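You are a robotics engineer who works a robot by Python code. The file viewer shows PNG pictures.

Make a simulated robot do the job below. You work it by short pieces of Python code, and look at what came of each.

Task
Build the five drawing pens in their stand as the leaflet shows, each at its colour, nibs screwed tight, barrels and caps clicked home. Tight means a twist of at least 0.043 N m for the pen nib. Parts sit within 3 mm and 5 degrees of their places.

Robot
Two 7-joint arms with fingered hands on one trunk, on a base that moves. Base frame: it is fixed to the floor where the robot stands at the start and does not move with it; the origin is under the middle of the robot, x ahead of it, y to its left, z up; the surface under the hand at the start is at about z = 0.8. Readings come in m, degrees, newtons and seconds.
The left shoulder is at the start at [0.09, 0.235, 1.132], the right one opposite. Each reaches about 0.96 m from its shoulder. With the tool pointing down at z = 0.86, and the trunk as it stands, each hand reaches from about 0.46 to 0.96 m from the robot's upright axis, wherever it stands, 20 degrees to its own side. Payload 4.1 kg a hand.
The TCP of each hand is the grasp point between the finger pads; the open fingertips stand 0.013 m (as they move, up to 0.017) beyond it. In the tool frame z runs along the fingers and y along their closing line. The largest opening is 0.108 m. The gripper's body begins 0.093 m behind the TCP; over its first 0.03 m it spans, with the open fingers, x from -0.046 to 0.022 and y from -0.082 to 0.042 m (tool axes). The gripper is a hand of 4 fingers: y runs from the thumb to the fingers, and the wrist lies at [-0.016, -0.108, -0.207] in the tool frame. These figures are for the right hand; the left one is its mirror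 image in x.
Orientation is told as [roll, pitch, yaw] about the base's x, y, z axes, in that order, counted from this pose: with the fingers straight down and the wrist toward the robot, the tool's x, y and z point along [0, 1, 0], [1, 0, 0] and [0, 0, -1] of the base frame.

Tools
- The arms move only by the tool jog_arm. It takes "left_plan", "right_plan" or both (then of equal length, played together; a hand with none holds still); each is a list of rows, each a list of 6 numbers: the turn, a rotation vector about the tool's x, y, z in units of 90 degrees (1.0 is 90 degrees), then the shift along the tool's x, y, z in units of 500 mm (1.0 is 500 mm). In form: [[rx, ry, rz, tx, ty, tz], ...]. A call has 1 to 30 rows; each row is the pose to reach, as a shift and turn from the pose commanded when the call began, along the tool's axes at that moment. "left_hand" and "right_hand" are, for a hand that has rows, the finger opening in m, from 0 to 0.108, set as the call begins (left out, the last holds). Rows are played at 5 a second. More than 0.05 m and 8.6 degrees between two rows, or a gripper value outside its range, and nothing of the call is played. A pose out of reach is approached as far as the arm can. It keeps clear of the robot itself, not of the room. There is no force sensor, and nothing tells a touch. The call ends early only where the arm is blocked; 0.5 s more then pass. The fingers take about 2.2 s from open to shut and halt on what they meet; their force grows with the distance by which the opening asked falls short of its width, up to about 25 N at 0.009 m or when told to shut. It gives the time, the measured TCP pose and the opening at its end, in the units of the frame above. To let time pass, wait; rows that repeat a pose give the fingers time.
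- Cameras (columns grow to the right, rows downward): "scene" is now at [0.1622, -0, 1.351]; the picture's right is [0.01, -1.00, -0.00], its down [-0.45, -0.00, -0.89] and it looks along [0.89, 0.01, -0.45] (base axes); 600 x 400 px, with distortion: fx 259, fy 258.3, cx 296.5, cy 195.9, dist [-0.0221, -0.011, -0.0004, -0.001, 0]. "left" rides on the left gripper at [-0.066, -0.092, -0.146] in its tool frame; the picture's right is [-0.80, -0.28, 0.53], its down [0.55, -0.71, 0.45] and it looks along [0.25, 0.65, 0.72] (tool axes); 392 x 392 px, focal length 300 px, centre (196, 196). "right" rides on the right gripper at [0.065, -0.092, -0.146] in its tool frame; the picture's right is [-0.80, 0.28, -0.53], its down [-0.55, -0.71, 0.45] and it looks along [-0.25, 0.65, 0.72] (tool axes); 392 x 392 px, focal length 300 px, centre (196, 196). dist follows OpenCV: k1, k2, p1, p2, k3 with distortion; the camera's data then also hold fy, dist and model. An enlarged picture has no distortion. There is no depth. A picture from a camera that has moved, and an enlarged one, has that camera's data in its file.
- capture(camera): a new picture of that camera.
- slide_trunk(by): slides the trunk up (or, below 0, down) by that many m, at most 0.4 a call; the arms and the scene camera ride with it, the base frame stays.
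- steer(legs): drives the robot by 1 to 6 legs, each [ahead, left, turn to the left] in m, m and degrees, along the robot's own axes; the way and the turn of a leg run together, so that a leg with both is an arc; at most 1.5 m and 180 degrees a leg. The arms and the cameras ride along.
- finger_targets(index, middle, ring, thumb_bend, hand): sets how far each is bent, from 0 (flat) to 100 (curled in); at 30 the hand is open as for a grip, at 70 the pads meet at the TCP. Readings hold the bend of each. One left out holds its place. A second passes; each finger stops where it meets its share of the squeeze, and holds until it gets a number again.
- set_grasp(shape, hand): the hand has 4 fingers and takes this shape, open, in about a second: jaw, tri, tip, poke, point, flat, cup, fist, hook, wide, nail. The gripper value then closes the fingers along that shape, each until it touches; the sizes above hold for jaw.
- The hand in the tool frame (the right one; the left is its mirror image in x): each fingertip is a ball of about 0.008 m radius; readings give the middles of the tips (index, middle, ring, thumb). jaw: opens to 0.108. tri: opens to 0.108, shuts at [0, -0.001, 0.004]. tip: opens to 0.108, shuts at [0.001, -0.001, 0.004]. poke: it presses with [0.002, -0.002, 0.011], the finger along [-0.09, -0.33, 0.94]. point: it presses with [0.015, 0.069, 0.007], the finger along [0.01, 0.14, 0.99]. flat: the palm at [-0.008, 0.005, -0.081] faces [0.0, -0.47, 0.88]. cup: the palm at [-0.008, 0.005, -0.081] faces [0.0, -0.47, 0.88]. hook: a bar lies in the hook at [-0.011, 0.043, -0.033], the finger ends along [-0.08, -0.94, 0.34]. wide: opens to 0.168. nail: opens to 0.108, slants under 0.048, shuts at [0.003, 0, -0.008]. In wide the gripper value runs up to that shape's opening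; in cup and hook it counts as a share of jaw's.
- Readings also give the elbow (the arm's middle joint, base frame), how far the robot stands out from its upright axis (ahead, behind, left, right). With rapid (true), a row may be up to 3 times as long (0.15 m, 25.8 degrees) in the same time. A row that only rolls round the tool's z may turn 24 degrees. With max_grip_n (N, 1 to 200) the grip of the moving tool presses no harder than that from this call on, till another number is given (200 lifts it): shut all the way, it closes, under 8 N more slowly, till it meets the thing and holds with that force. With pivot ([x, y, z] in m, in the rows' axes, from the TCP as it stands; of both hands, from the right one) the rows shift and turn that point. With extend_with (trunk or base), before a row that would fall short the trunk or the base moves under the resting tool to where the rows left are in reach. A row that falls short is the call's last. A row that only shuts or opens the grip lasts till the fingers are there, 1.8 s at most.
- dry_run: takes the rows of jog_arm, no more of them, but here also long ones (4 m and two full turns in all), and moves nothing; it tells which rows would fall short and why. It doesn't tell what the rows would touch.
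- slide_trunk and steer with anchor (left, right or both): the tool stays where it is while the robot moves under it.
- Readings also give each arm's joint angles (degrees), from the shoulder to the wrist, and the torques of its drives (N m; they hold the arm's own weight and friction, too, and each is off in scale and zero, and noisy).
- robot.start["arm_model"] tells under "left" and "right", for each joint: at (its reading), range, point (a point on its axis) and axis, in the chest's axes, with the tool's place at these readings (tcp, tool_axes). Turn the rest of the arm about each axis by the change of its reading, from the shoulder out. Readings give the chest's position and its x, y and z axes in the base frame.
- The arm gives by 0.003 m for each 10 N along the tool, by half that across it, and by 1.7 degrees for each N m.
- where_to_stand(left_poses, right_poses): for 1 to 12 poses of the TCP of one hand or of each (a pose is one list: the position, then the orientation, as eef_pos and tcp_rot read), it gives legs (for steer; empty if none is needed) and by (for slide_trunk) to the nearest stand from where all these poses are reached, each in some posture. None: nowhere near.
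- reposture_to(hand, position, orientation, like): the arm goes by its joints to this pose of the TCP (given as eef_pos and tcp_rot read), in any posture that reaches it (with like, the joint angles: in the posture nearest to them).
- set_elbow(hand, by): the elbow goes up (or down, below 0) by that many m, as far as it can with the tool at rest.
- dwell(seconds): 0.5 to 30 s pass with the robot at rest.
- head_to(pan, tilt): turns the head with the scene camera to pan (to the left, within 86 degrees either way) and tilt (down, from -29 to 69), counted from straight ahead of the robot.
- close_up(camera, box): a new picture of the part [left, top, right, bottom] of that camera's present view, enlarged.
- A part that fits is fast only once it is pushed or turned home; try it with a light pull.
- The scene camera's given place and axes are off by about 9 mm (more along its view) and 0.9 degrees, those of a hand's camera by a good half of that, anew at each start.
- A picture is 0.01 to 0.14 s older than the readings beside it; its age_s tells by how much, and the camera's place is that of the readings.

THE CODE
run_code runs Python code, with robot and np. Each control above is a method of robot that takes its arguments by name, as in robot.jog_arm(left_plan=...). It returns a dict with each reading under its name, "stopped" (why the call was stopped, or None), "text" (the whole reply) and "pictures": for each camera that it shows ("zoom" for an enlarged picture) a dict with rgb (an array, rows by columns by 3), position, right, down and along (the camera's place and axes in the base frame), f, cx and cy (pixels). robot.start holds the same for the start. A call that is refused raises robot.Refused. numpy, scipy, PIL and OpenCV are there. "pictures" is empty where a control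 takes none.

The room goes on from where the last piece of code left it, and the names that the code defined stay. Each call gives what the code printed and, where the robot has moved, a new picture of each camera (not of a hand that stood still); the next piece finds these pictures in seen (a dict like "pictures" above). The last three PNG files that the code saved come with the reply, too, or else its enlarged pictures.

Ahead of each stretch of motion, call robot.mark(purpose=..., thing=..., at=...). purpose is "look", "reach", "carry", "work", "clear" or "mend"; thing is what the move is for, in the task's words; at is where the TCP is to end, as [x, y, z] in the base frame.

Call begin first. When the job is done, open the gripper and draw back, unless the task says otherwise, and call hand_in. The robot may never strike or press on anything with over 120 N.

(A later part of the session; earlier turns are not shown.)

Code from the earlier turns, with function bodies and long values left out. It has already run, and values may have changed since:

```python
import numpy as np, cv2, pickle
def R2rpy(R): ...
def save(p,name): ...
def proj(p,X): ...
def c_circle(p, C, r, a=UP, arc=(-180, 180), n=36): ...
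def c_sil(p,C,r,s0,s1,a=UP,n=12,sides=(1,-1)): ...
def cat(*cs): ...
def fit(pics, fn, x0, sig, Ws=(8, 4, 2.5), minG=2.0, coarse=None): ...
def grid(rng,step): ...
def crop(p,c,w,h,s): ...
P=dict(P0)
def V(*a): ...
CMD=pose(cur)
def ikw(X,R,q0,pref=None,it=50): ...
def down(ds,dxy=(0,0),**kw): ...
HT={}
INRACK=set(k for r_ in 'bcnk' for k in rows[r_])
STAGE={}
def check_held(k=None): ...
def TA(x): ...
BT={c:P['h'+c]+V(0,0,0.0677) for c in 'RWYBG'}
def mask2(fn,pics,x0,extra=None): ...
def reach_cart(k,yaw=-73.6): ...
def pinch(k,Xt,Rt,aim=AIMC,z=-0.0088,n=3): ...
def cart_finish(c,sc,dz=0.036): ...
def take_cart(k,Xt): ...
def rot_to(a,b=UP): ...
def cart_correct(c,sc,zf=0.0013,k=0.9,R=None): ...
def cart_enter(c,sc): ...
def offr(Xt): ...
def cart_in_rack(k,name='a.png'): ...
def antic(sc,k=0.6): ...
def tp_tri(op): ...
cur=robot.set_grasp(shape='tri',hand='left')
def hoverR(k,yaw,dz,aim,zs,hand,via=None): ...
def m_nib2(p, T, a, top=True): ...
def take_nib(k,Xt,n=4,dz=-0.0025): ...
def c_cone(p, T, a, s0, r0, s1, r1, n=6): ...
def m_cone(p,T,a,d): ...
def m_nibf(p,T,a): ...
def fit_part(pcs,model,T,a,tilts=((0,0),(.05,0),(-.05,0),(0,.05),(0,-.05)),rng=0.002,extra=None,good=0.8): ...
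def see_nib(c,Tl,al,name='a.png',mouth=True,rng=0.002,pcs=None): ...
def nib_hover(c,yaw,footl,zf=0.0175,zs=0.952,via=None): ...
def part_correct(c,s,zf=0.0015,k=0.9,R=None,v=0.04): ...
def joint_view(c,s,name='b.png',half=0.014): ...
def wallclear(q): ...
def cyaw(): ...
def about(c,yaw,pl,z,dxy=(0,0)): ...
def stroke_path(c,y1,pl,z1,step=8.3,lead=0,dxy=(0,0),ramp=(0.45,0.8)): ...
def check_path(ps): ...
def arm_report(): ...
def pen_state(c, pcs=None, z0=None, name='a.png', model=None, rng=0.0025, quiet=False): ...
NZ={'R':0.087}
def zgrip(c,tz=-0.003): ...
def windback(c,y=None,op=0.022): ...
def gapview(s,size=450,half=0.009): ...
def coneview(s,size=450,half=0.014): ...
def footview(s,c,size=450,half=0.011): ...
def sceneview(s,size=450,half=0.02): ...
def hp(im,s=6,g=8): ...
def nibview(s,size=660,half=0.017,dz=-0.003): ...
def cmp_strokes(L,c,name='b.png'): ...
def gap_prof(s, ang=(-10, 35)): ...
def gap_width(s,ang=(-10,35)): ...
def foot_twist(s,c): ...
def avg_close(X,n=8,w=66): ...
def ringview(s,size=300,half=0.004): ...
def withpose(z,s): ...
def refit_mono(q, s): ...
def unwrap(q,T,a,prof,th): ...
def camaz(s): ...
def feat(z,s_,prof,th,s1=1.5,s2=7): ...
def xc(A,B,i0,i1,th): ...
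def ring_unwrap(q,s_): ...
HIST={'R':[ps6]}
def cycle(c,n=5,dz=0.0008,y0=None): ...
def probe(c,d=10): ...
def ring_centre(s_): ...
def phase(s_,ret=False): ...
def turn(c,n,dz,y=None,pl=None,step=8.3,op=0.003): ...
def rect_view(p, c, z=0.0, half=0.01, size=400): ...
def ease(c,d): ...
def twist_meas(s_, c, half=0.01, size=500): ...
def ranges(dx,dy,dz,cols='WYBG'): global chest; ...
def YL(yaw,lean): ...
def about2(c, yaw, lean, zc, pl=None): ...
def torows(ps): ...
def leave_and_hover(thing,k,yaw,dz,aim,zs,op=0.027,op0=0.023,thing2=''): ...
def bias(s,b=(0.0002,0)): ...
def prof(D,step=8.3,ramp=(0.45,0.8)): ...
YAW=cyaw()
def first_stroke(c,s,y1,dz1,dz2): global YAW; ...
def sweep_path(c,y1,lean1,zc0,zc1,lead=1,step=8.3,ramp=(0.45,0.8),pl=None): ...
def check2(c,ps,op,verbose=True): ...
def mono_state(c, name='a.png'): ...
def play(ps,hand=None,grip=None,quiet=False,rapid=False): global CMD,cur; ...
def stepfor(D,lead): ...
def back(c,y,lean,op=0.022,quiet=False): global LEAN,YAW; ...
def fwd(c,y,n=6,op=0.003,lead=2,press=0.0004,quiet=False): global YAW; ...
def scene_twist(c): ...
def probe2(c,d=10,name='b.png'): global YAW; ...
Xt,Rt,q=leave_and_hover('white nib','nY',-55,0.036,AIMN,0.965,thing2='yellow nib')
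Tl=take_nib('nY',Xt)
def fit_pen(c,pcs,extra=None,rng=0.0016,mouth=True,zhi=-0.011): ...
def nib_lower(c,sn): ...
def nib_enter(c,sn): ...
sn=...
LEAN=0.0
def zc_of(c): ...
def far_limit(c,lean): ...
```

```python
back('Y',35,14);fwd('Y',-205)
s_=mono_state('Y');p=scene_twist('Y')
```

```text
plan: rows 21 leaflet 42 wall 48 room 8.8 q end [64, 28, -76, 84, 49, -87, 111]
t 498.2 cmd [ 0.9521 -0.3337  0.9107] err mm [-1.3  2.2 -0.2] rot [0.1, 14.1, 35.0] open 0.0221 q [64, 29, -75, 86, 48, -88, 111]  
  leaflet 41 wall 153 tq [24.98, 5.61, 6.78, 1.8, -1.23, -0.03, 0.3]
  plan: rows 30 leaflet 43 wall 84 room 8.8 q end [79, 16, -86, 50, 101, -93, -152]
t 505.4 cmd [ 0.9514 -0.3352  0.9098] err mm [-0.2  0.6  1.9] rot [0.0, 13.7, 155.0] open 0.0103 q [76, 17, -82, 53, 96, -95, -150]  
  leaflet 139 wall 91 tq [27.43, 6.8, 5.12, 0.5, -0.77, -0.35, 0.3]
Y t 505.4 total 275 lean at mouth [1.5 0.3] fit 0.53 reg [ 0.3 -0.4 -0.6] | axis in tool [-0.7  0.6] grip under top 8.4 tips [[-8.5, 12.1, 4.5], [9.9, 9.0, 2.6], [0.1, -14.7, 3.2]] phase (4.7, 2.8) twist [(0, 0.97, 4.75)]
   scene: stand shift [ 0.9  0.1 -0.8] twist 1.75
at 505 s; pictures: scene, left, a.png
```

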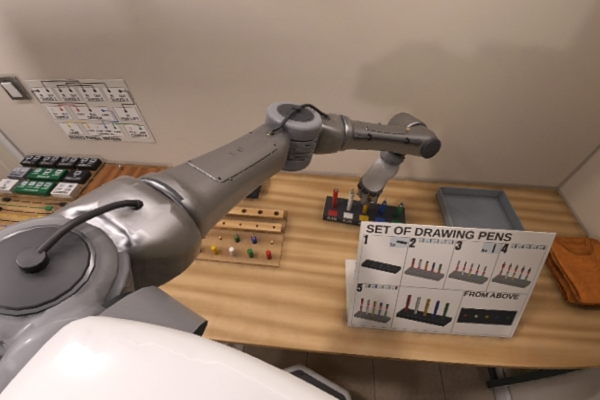

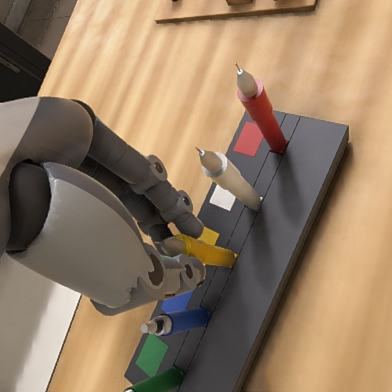

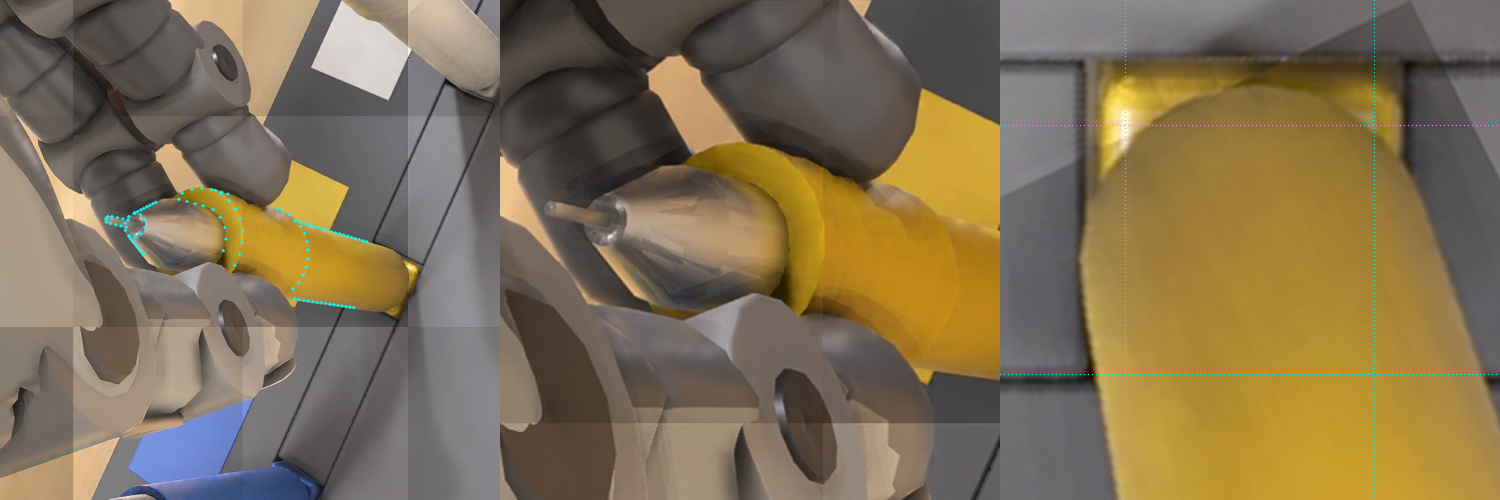

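```python
for i in range(3):
    back('Y',35,14,quiet=True);fwd('Y',-205,quiet=True);arm_report()
    s_=mono_state('Y');p=scene_twist('Y')
    assert np.abs(p['shift']-V(0.0008,0.0001,-0.0006)).max()<0.0012 and np.abs(s_['x']).max()<0.004
```

```text
leaflet 138 wall 92 tq [27.03, 6.44, 3.82, -0.42, -0.67, -0.5, 0.26]
Y t 519.6 total 515 lean at mouth [0.6 0.4] fit 0.57 reg [-0.7  0.8 -0.7] | axis in tool [-0.6  0.8] grip under top 8.4 tips [[-9.7, 11.7, 5.2], [9.4, 10.9, 3.2], [-0.2, -14.4, 3.2]] phase (1.0, 2.6) twist [(0, 0.97, 1.75)]
   scene: stand shift [ 0.8  0.1 -0.7] twist 2.25
  leaflet 139 wall 90 tq [28.41, 6.29, 4.57, -0.02, -0.78, -0.31, 0.41]
Y t 534.0 total 755 lean at mouth [1.1 0.7] fit 0.58 reg [ 0.3 -0.2 -1.1] | axis in tool [-1.  1.] grip under top 8.3 tips [[-10.8, 12.2, 5.0], [9.1, 11.3, 3.6], [0.3, -13.4, 2.7]] phase (21.9, 2.0) twist [(0, 0.97, 3.0)]
   scene: stand shift [ 0.7  0.1 -0.6] twist 3.75
  leaflet 137 wall 91 tq [27.99, 7.71, 4.4, -0.16, -0.82, -0.25, 0.25]
Y t 548.3 total 995 lean at mouth [0.9 0.2] fit 0.49 reg [ 0.1 -0.5 -1.6] | axis in tool [-0.3  0.8] grip under top 8.6 tips [[-10.1, 10.9, 4.2], [9.3, 11.1, 4.0], [0.2, -14.8, 3.4]] phase (20.1, 2.2) twist [(0, 0.97, 2.25)]
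   scene: stand shift [ 0.7  0.  -0.6] twist 4.0
at 548 s; pictures: scene, a.png
```

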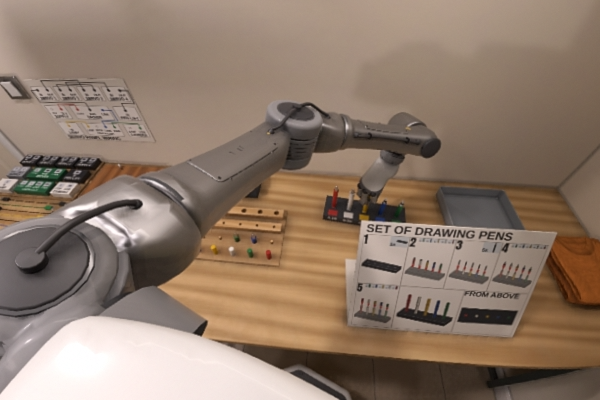

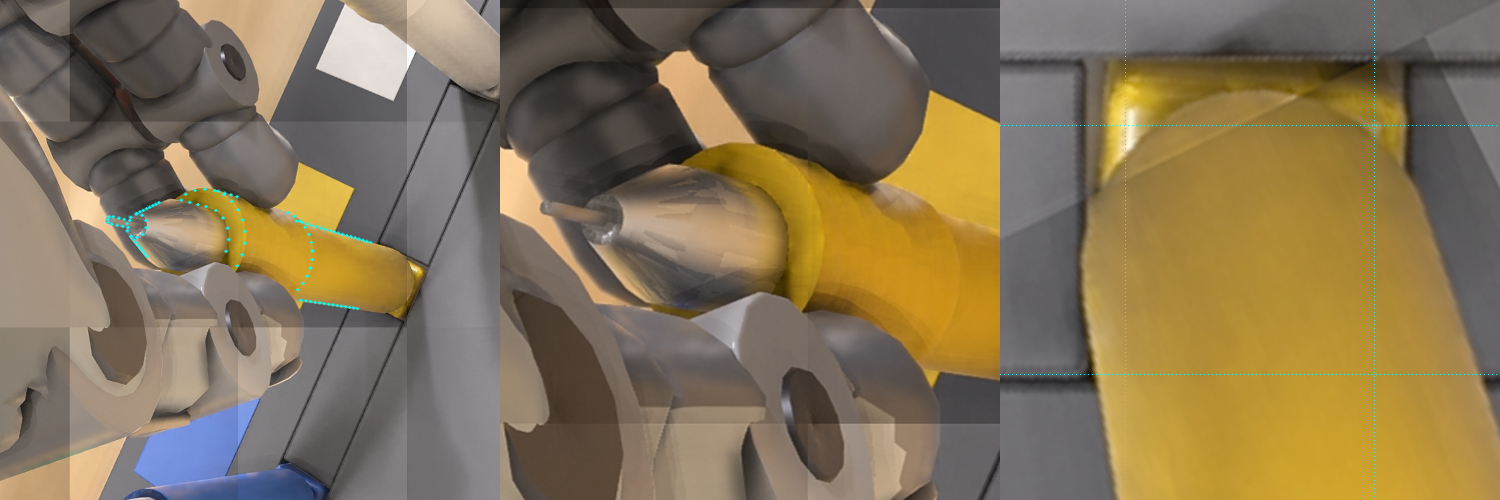

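```python
import inspect
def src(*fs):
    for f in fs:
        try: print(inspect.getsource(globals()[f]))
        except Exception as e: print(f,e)
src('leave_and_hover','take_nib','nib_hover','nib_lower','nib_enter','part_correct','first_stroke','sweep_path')
```

```text
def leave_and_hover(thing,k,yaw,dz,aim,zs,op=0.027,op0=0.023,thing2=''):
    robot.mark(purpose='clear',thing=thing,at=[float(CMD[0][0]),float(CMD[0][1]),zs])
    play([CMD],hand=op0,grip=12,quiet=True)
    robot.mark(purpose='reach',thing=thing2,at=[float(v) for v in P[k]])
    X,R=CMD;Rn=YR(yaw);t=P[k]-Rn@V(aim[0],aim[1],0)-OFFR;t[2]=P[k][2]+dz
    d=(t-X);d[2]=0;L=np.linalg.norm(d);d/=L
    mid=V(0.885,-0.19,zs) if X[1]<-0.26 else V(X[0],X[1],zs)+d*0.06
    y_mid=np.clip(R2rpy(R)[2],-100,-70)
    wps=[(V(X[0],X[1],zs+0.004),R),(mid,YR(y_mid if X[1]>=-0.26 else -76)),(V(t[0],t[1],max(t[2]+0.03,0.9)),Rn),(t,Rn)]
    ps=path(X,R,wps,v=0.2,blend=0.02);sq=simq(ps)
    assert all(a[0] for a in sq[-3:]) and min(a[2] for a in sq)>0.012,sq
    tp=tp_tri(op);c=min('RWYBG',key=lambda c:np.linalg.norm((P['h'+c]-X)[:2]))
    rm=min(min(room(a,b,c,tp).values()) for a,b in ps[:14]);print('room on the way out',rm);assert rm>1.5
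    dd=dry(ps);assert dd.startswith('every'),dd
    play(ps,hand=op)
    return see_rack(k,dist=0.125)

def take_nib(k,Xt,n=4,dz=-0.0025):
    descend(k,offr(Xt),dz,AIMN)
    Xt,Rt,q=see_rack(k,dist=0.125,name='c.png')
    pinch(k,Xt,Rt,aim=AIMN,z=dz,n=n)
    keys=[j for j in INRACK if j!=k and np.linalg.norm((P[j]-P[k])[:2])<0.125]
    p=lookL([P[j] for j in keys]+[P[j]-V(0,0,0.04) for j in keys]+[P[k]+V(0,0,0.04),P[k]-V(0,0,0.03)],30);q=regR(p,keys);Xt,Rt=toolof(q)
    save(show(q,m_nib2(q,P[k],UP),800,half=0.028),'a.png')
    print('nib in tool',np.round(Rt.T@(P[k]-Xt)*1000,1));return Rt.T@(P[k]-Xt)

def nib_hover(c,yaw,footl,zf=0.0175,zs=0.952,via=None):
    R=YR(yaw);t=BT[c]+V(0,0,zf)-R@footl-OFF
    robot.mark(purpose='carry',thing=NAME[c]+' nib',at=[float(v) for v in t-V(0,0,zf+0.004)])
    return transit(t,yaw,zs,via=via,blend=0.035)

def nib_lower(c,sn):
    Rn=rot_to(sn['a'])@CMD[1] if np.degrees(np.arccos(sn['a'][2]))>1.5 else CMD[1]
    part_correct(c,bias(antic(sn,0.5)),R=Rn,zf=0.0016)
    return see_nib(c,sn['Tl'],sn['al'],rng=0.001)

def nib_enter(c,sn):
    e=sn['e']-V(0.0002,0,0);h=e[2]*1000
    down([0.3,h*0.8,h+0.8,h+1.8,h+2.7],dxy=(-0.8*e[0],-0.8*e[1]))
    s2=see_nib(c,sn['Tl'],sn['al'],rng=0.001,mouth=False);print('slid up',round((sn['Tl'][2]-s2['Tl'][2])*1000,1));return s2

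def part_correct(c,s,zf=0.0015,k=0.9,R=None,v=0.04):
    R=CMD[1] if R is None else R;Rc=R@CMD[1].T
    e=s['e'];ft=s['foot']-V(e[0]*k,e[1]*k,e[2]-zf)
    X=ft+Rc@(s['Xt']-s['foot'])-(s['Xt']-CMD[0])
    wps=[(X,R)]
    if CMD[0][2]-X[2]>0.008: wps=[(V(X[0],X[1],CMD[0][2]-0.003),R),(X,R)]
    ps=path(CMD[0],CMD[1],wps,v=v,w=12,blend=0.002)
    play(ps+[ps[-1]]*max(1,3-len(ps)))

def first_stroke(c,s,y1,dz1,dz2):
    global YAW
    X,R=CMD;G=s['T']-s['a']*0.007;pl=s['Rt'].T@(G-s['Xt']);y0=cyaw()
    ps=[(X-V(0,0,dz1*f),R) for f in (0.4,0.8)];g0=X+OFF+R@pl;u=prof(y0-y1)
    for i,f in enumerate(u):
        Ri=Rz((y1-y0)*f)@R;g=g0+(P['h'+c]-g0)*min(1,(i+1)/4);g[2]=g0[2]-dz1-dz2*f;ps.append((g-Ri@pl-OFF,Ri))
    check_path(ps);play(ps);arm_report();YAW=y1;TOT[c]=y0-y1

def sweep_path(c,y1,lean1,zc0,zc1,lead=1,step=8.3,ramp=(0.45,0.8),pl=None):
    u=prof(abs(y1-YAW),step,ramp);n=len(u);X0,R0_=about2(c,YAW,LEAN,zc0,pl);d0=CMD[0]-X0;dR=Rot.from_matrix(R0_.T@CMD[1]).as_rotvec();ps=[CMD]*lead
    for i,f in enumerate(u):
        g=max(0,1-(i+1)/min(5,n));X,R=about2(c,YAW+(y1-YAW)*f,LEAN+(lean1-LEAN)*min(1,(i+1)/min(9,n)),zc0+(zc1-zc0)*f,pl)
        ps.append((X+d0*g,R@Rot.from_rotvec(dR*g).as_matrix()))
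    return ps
at 548 s; pictures: none, as the robot has not moved
```

```python
robot.mark(purpose='work',thing='yellow nib',at=[float(v) for v in CMD[0]])
back('Y',35,14,quiet=True); fwd('Y',-120,n=9,op=0.0,quiet=True); s=mono_state('Y'); probe2('Y')
```

```text
Y t 561.4 total 1150 lean at mouth [ 0.6 -0.1] fit 0.6 reg [ 0.2 -0.1 -0.7] | axis in tool [-0.5  0.4] grip under top 8.9 tips [[-10.3, 9.7, 3.8], [10.2, 10.4, 3.3], [-0.2, -13.0, 4.0]] phase (15.5, 1.9) twist [(1, 0.99, 4.0)]
Y t 562.3 total 1160 lean at mouth [ 0.7 -0.4] fit 0.6 reg [ 0.7  0.5 -1.1] | axis in tool [-0.4  0.2] grip under top 8.7 tips [[-9.2, 10.3, 4.3], [10.2, 9.1, 2.8], [-0.2, -13.0, 4.0]] phase (17.4, 3.7) twist [(1, 1.0, 4.25)]
   PROBE hand 10, nib -1.9  (phase (15.5, 1.9)->(17.4, 3.7))
at 562 s; pictures: scene, left, a.png, b.png
```

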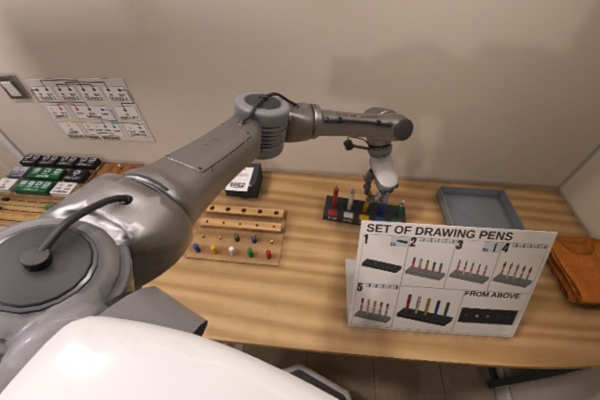

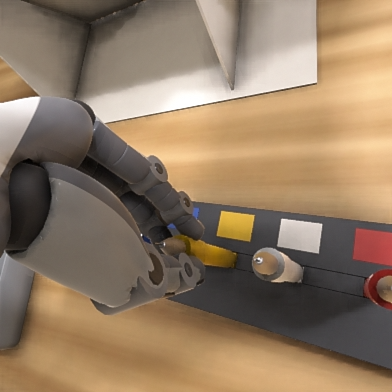

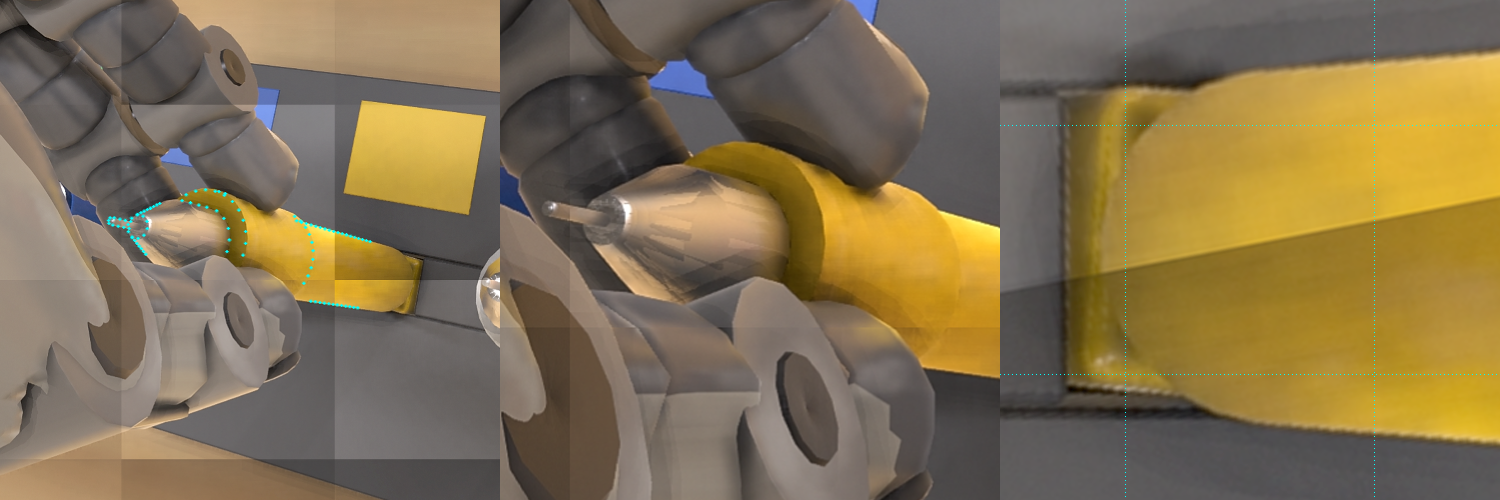

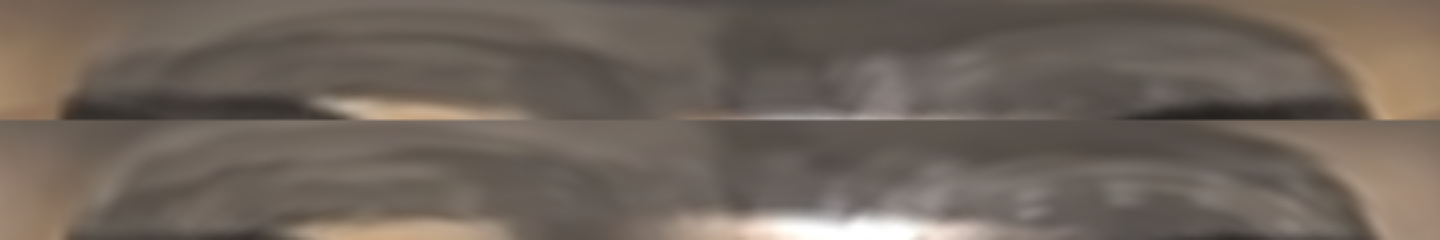

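```python
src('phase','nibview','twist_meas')
for c in 'RWY':
    print(c,[ (round(R2rpy(s_['Rt'])[2]),phase(s_),[float(t) for k,f,t in twist_meas(s_,c)]) for s_ in HIST[c][-6:]])
save(np.hstack([nibview(s_,700,0.016) for s_ in HIST['Y'][-2:]]),'a.png')
save(np.hstack([nibview(s_,500,0.016) for s_ in HIST['W'][-4:-1]]),'b.png')
```

```text
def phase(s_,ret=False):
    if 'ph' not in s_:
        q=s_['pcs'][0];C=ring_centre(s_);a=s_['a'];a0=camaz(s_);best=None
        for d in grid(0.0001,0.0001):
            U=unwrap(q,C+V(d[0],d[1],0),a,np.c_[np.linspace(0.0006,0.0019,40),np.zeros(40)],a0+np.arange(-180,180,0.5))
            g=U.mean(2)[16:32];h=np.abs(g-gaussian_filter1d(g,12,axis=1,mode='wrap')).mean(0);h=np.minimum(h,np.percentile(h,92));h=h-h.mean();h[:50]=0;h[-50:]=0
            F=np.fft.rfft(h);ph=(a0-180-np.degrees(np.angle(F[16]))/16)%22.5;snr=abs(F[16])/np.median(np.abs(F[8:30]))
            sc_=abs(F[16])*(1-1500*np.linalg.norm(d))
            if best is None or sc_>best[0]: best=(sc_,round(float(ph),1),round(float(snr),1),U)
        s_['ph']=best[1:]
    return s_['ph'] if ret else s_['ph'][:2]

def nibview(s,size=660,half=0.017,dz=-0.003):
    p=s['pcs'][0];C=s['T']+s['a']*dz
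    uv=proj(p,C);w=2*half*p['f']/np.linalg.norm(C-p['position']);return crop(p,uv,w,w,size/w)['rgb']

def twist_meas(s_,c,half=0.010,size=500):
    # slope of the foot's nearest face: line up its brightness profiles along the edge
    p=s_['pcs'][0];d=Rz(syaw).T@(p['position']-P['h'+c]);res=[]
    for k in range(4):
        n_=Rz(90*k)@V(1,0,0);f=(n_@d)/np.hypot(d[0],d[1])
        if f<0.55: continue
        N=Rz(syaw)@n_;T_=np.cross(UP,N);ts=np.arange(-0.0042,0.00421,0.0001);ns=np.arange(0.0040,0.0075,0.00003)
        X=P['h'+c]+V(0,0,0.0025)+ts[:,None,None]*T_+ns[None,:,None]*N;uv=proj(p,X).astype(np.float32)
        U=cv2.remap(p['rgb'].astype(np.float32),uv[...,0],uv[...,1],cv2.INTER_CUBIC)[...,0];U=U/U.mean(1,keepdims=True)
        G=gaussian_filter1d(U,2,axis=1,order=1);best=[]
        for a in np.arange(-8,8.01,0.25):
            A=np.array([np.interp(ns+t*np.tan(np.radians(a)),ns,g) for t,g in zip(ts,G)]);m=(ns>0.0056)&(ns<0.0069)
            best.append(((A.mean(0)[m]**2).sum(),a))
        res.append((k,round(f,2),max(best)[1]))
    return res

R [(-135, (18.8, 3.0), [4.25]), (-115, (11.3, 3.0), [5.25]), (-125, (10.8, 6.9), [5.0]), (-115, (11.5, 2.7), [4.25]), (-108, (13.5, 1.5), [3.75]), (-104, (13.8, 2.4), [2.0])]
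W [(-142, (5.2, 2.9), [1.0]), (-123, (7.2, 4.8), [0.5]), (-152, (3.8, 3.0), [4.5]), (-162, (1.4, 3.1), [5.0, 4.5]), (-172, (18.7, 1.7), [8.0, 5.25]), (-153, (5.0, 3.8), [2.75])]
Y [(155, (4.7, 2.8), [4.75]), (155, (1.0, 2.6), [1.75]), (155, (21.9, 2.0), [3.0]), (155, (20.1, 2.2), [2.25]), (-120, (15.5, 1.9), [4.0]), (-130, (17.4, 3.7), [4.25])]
at 562 s; pictures: a.png, b.png
```

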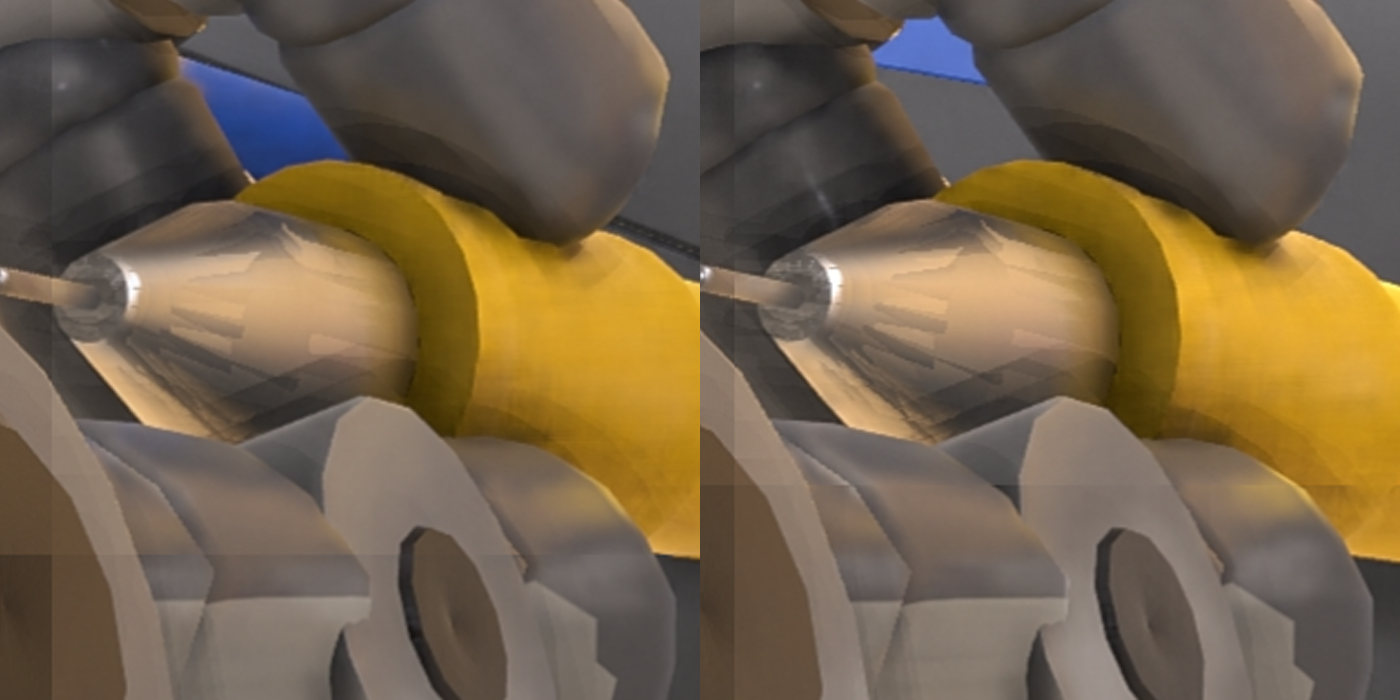

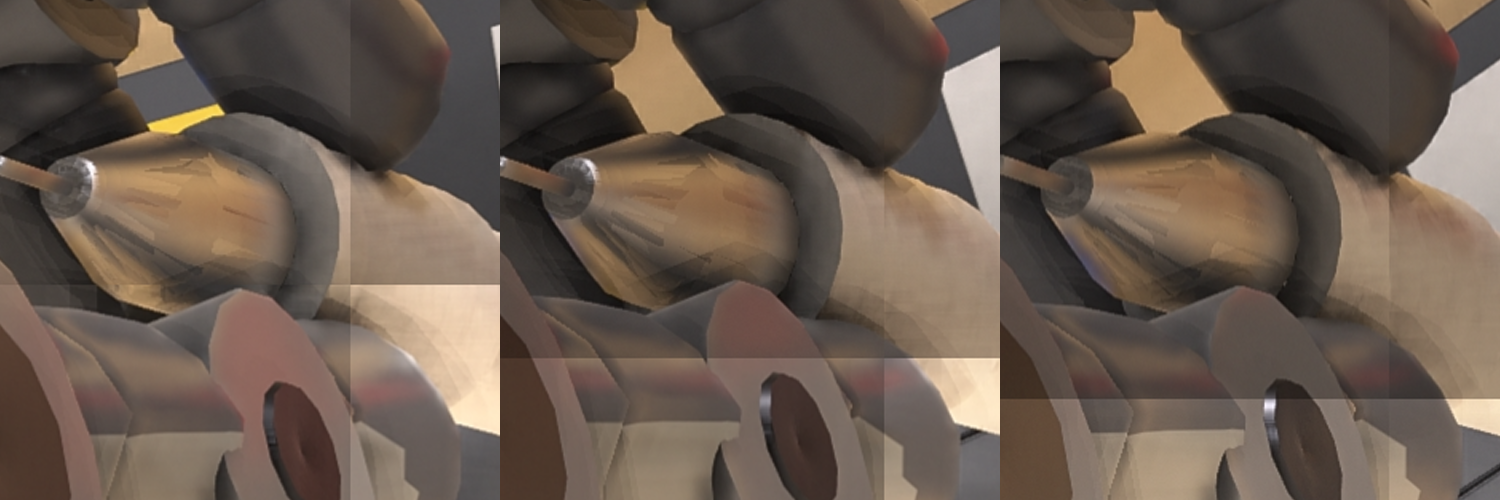

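```python
probe2('Y',12)
```

```text
Y t 563.2 total 1172 lean at mouth [0.5 0.7] fit 0.53 reg [ 0.9 -0.5 -0.8] | axis in tool [-0.8 -0.1] grip under top 9.5 tips [[-9.2, 10.3, 4.3], [10.2, 9.1, 2.8], [-0.2, -13.0, 4.0]] phase (7.3, 2.0) twist [(1, 0.97, 5.0)]
   PROBE hand 12, nib 10.1  (phase (17.4, 3.7)->(7.3, 2.0))
at 563 s; pictures: scene, left, a.png, b.png
```

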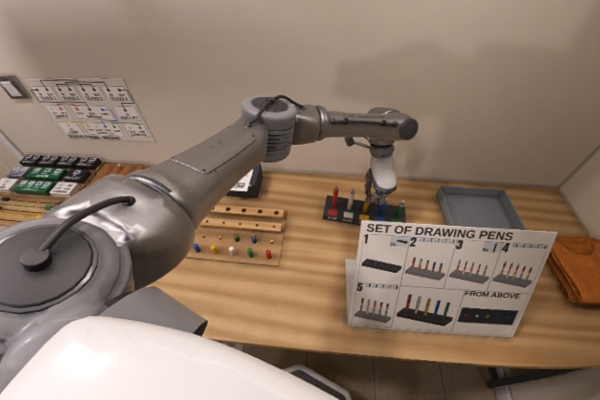

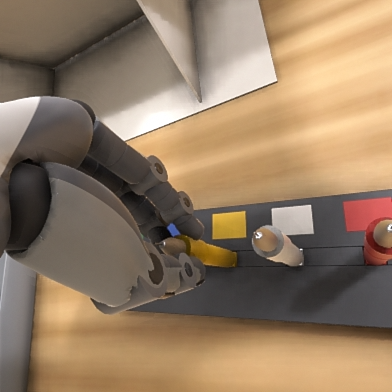

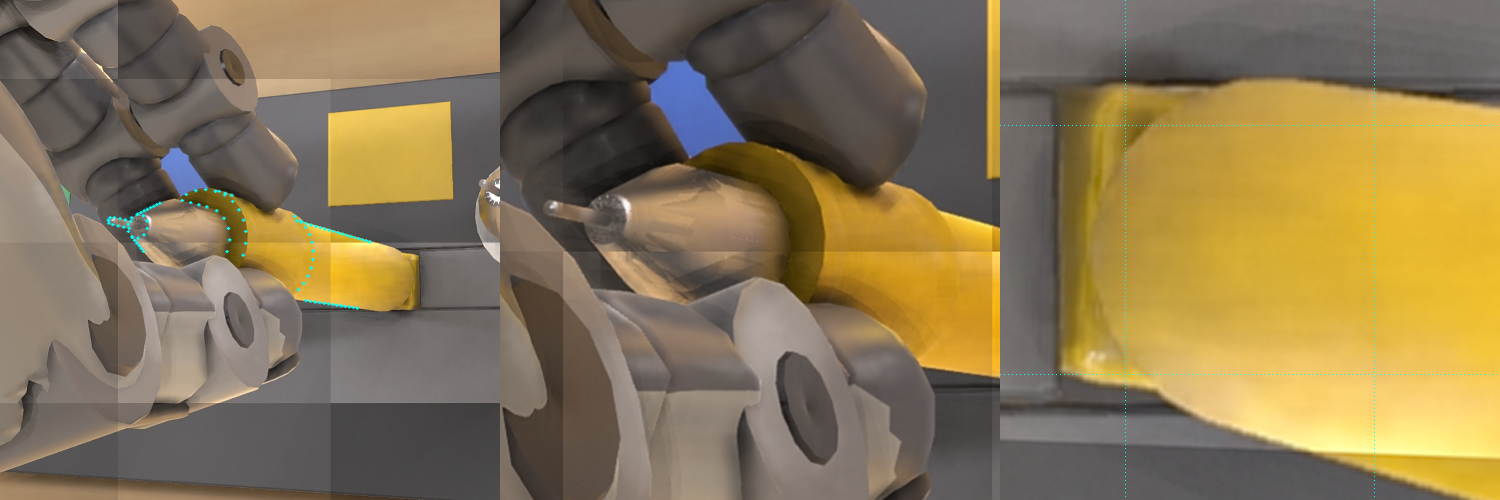

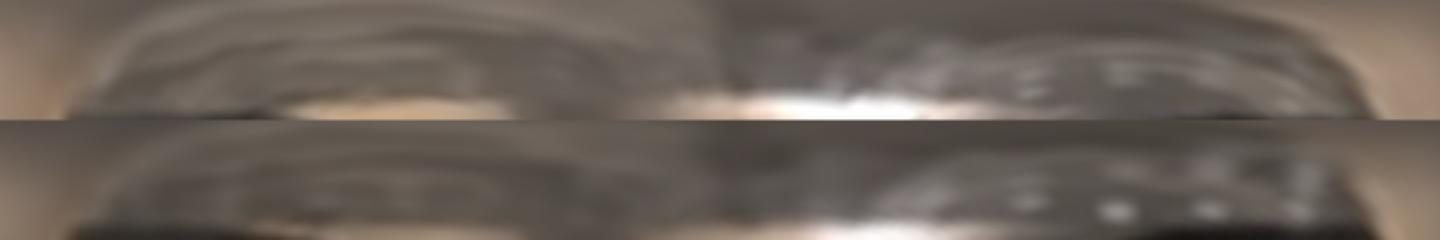

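```python
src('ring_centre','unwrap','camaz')
def topview(s_,size=460,half=0.0035):
    p=s_['pcs'][0];C=ring_centre(s_);uv=proj(p,C);w=2*half*p['f']/np.linalg.norm(C-p['position']);return crop(p,uv,w,w,size/w)['rgb']
save(np.hstack([topview(s_) for s_ in HIST['Y'][-3:]]),'a.png')
```

```text
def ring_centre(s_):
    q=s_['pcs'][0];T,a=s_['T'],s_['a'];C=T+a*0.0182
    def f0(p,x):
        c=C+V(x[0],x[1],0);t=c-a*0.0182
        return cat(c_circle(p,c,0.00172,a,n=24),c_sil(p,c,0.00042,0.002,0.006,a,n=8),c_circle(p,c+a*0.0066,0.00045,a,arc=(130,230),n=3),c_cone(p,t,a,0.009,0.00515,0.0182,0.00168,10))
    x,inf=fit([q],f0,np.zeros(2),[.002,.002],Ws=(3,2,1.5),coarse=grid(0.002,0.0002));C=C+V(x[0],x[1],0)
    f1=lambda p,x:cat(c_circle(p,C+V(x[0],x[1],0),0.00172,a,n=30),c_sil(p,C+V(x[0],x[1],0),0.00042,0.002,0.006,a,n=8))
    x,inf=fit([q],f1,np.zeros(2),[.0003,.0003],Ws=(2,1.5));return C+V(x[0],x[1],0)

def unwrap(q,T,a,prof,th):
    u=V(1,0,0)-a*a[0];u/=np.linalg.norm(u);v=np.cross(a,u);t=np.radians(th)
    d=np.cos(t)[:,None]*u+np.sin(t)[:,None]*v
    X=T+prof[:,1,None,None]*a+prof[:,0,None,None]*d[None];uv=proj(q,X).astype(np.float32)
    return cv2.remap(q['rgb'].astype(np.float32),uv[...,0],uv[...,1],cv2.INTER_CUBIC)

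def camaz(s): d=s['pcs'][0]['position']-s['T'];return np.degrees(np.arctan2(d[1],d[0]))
at 563 s; pictures: a.png
```

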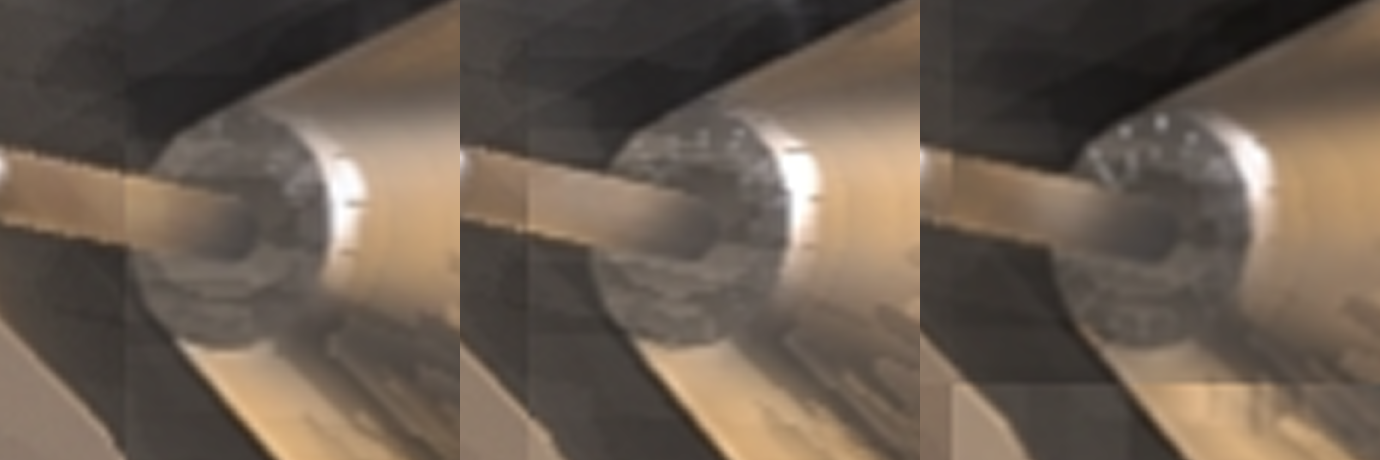

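```python
probe2('Y',10)
save(np.hstack([topview(s_) for s_ in HIST['Y'][-3:]]),'c.png')
```

```text
Y t 564.1 total 1182 lean at mouth [0.6 1.5] fit 0.56 reg [ 0.5 -1.   0.3] | axis in tool [-2.1 -0.6] grip under top 9.7 tips [[-10.2, 10.1, 3.5], [9.2, 8.6, 3.2], [0.3, -14.3, 3.1]] phase (1.8, 1.7) twist [(1, 0.92, 4.5)]
   PROBE hand 10, nib 5.5  (phase (7.3, 2.0)->(1.8, 1.7))
at 564 s; pictures: scene, left, a.png, b.png, c.png
```

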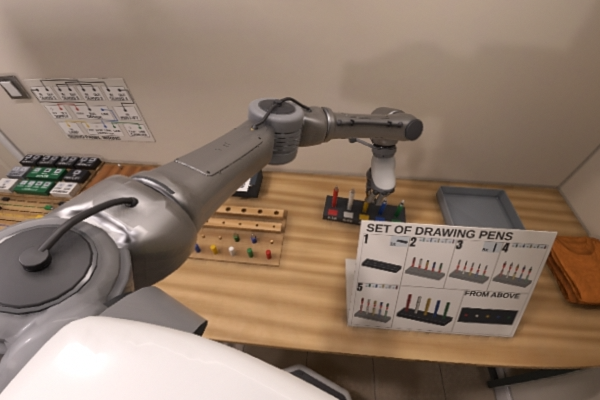

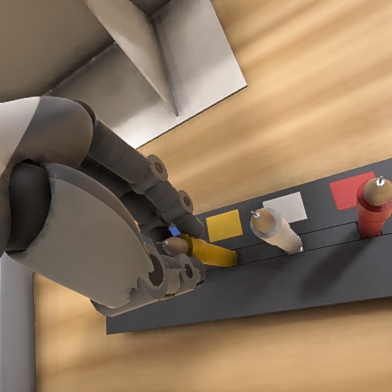

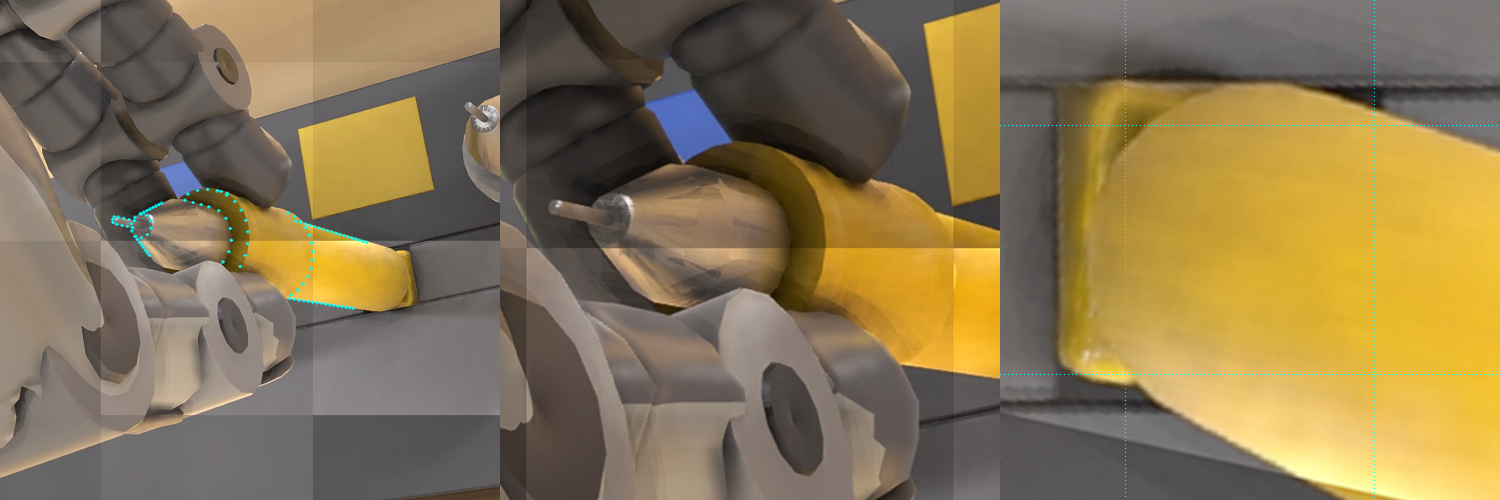

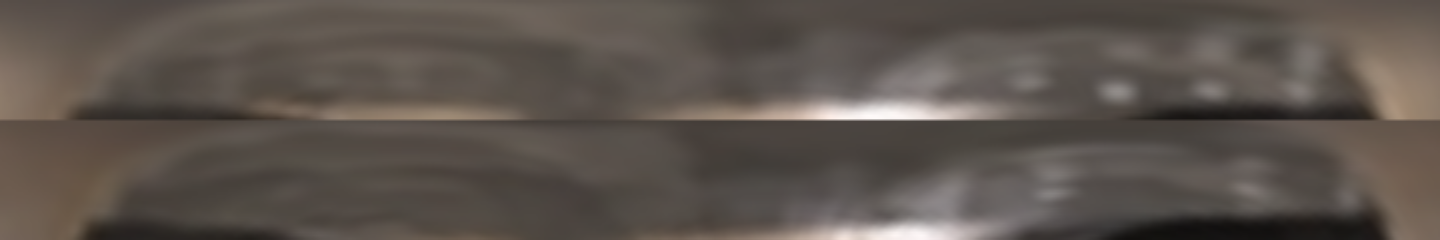

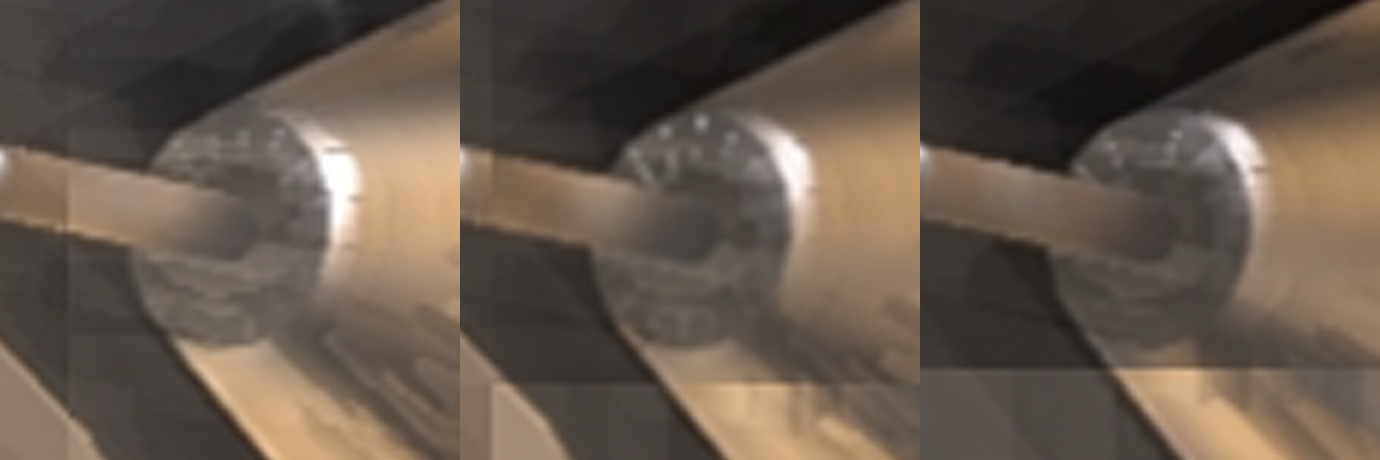

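```python
probe2('Y',12)
save(np.hstack([topview(s_) for s_ in HIST['Y'][-3:]]),'c.png')
```

```text
Y t 565.0 total 1194 lean at mouth [1.2 1.5] fit 0.57 reg [ 0.9 -1.  -0.5] | axis in tool [-1.8 -0.6] grip under top 9.3 tips [[-10.2, 10.1, 3.5], [10.7, 8.0, 3.1], [0.3, -14.3, 3.1]] phase (7.1, 2.2) twist [(0, 0.58, 5.75), (1, 0.82, 5.25)]
   PROBE hand 12, nib -5.3  (phase (1.8, 1.7)->(7.1, 2.2))
at 565 s; pictures: scene, left, a.png, b.png, c.png
```

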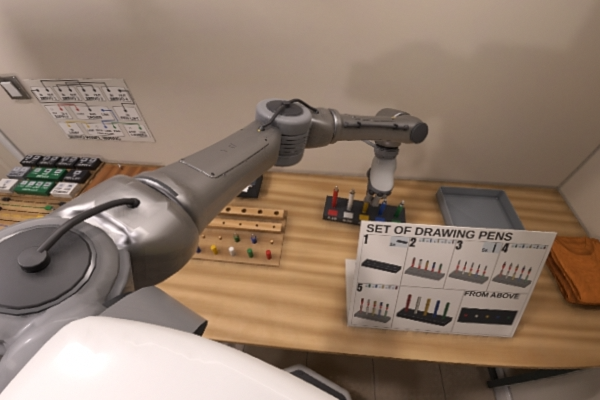

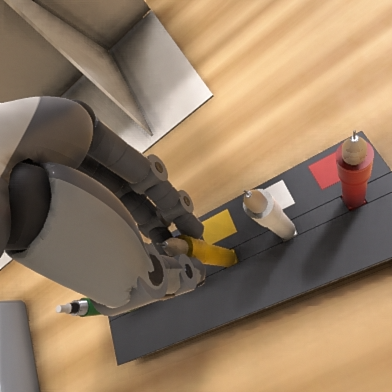

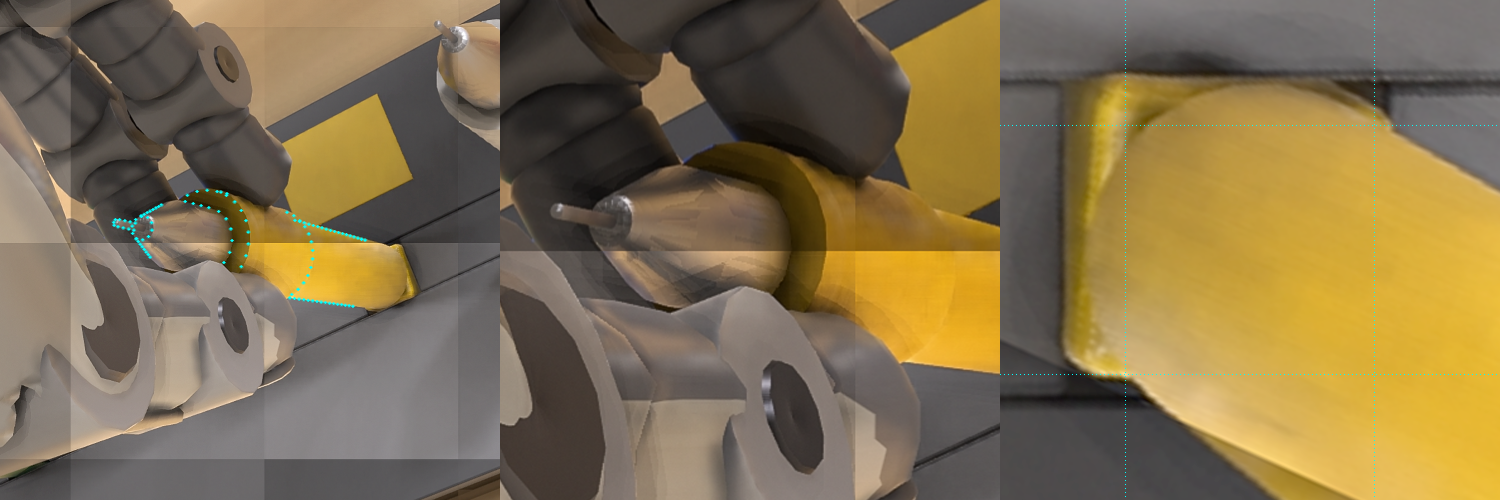

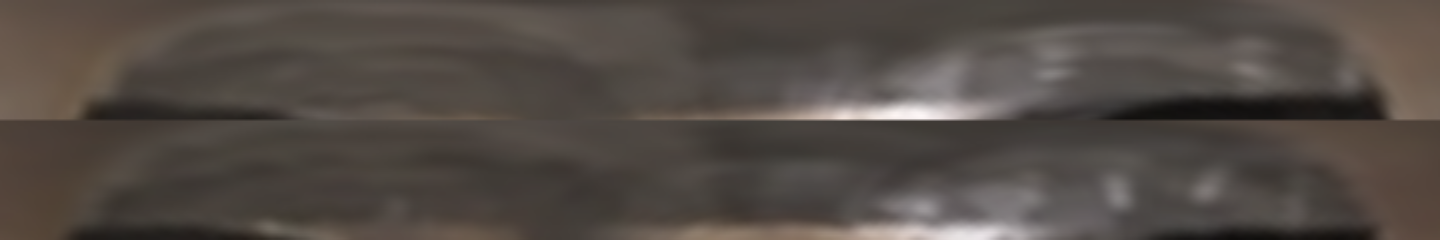

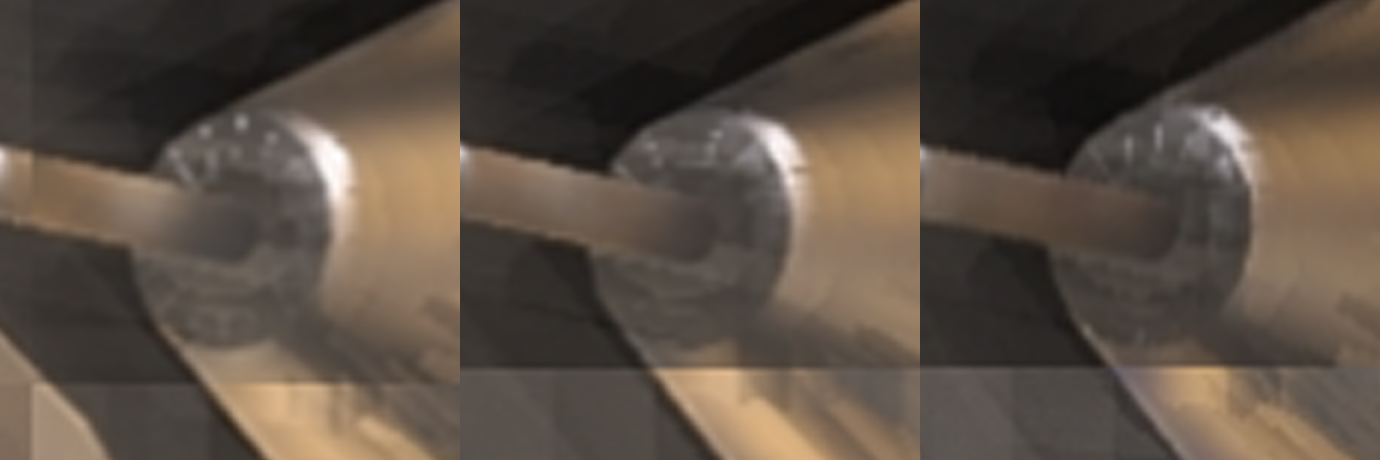

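```python
probe2('Y',-19)
save(np.hstack([topview(s_) for s_ in HIST['Y'][-3:]]),'c.png')
STAGE['Y']='n';HT['Y']=0.105;print(YAW,LEAN,INRACK)
```

```text
Y t 566.1 total 1175 lean at mouth [0.5 1.6] fit 0.58 reg [ 0.5 -0.6 -0.6] | axis in tool [-1.5 -0.4] grip under top 9.1 tips [[-9.6, 9.2, 4.5], [10.3, 9.0, 3.1], [0.3, -14.3, 3.1]] phase (8.2, 1.4) twist [(1, 0.96, 3.5)]
   PROBE hand -19, nib -1.1  (phase (7.1, 2.2)->(8.2, 1.4))
-145 14 {'kY', 'kW', 'nB', 'kG', 'kB', 'nG', 'kR'}
at 566 s; pictures: scene, left, a.png, b.png, c.png
```

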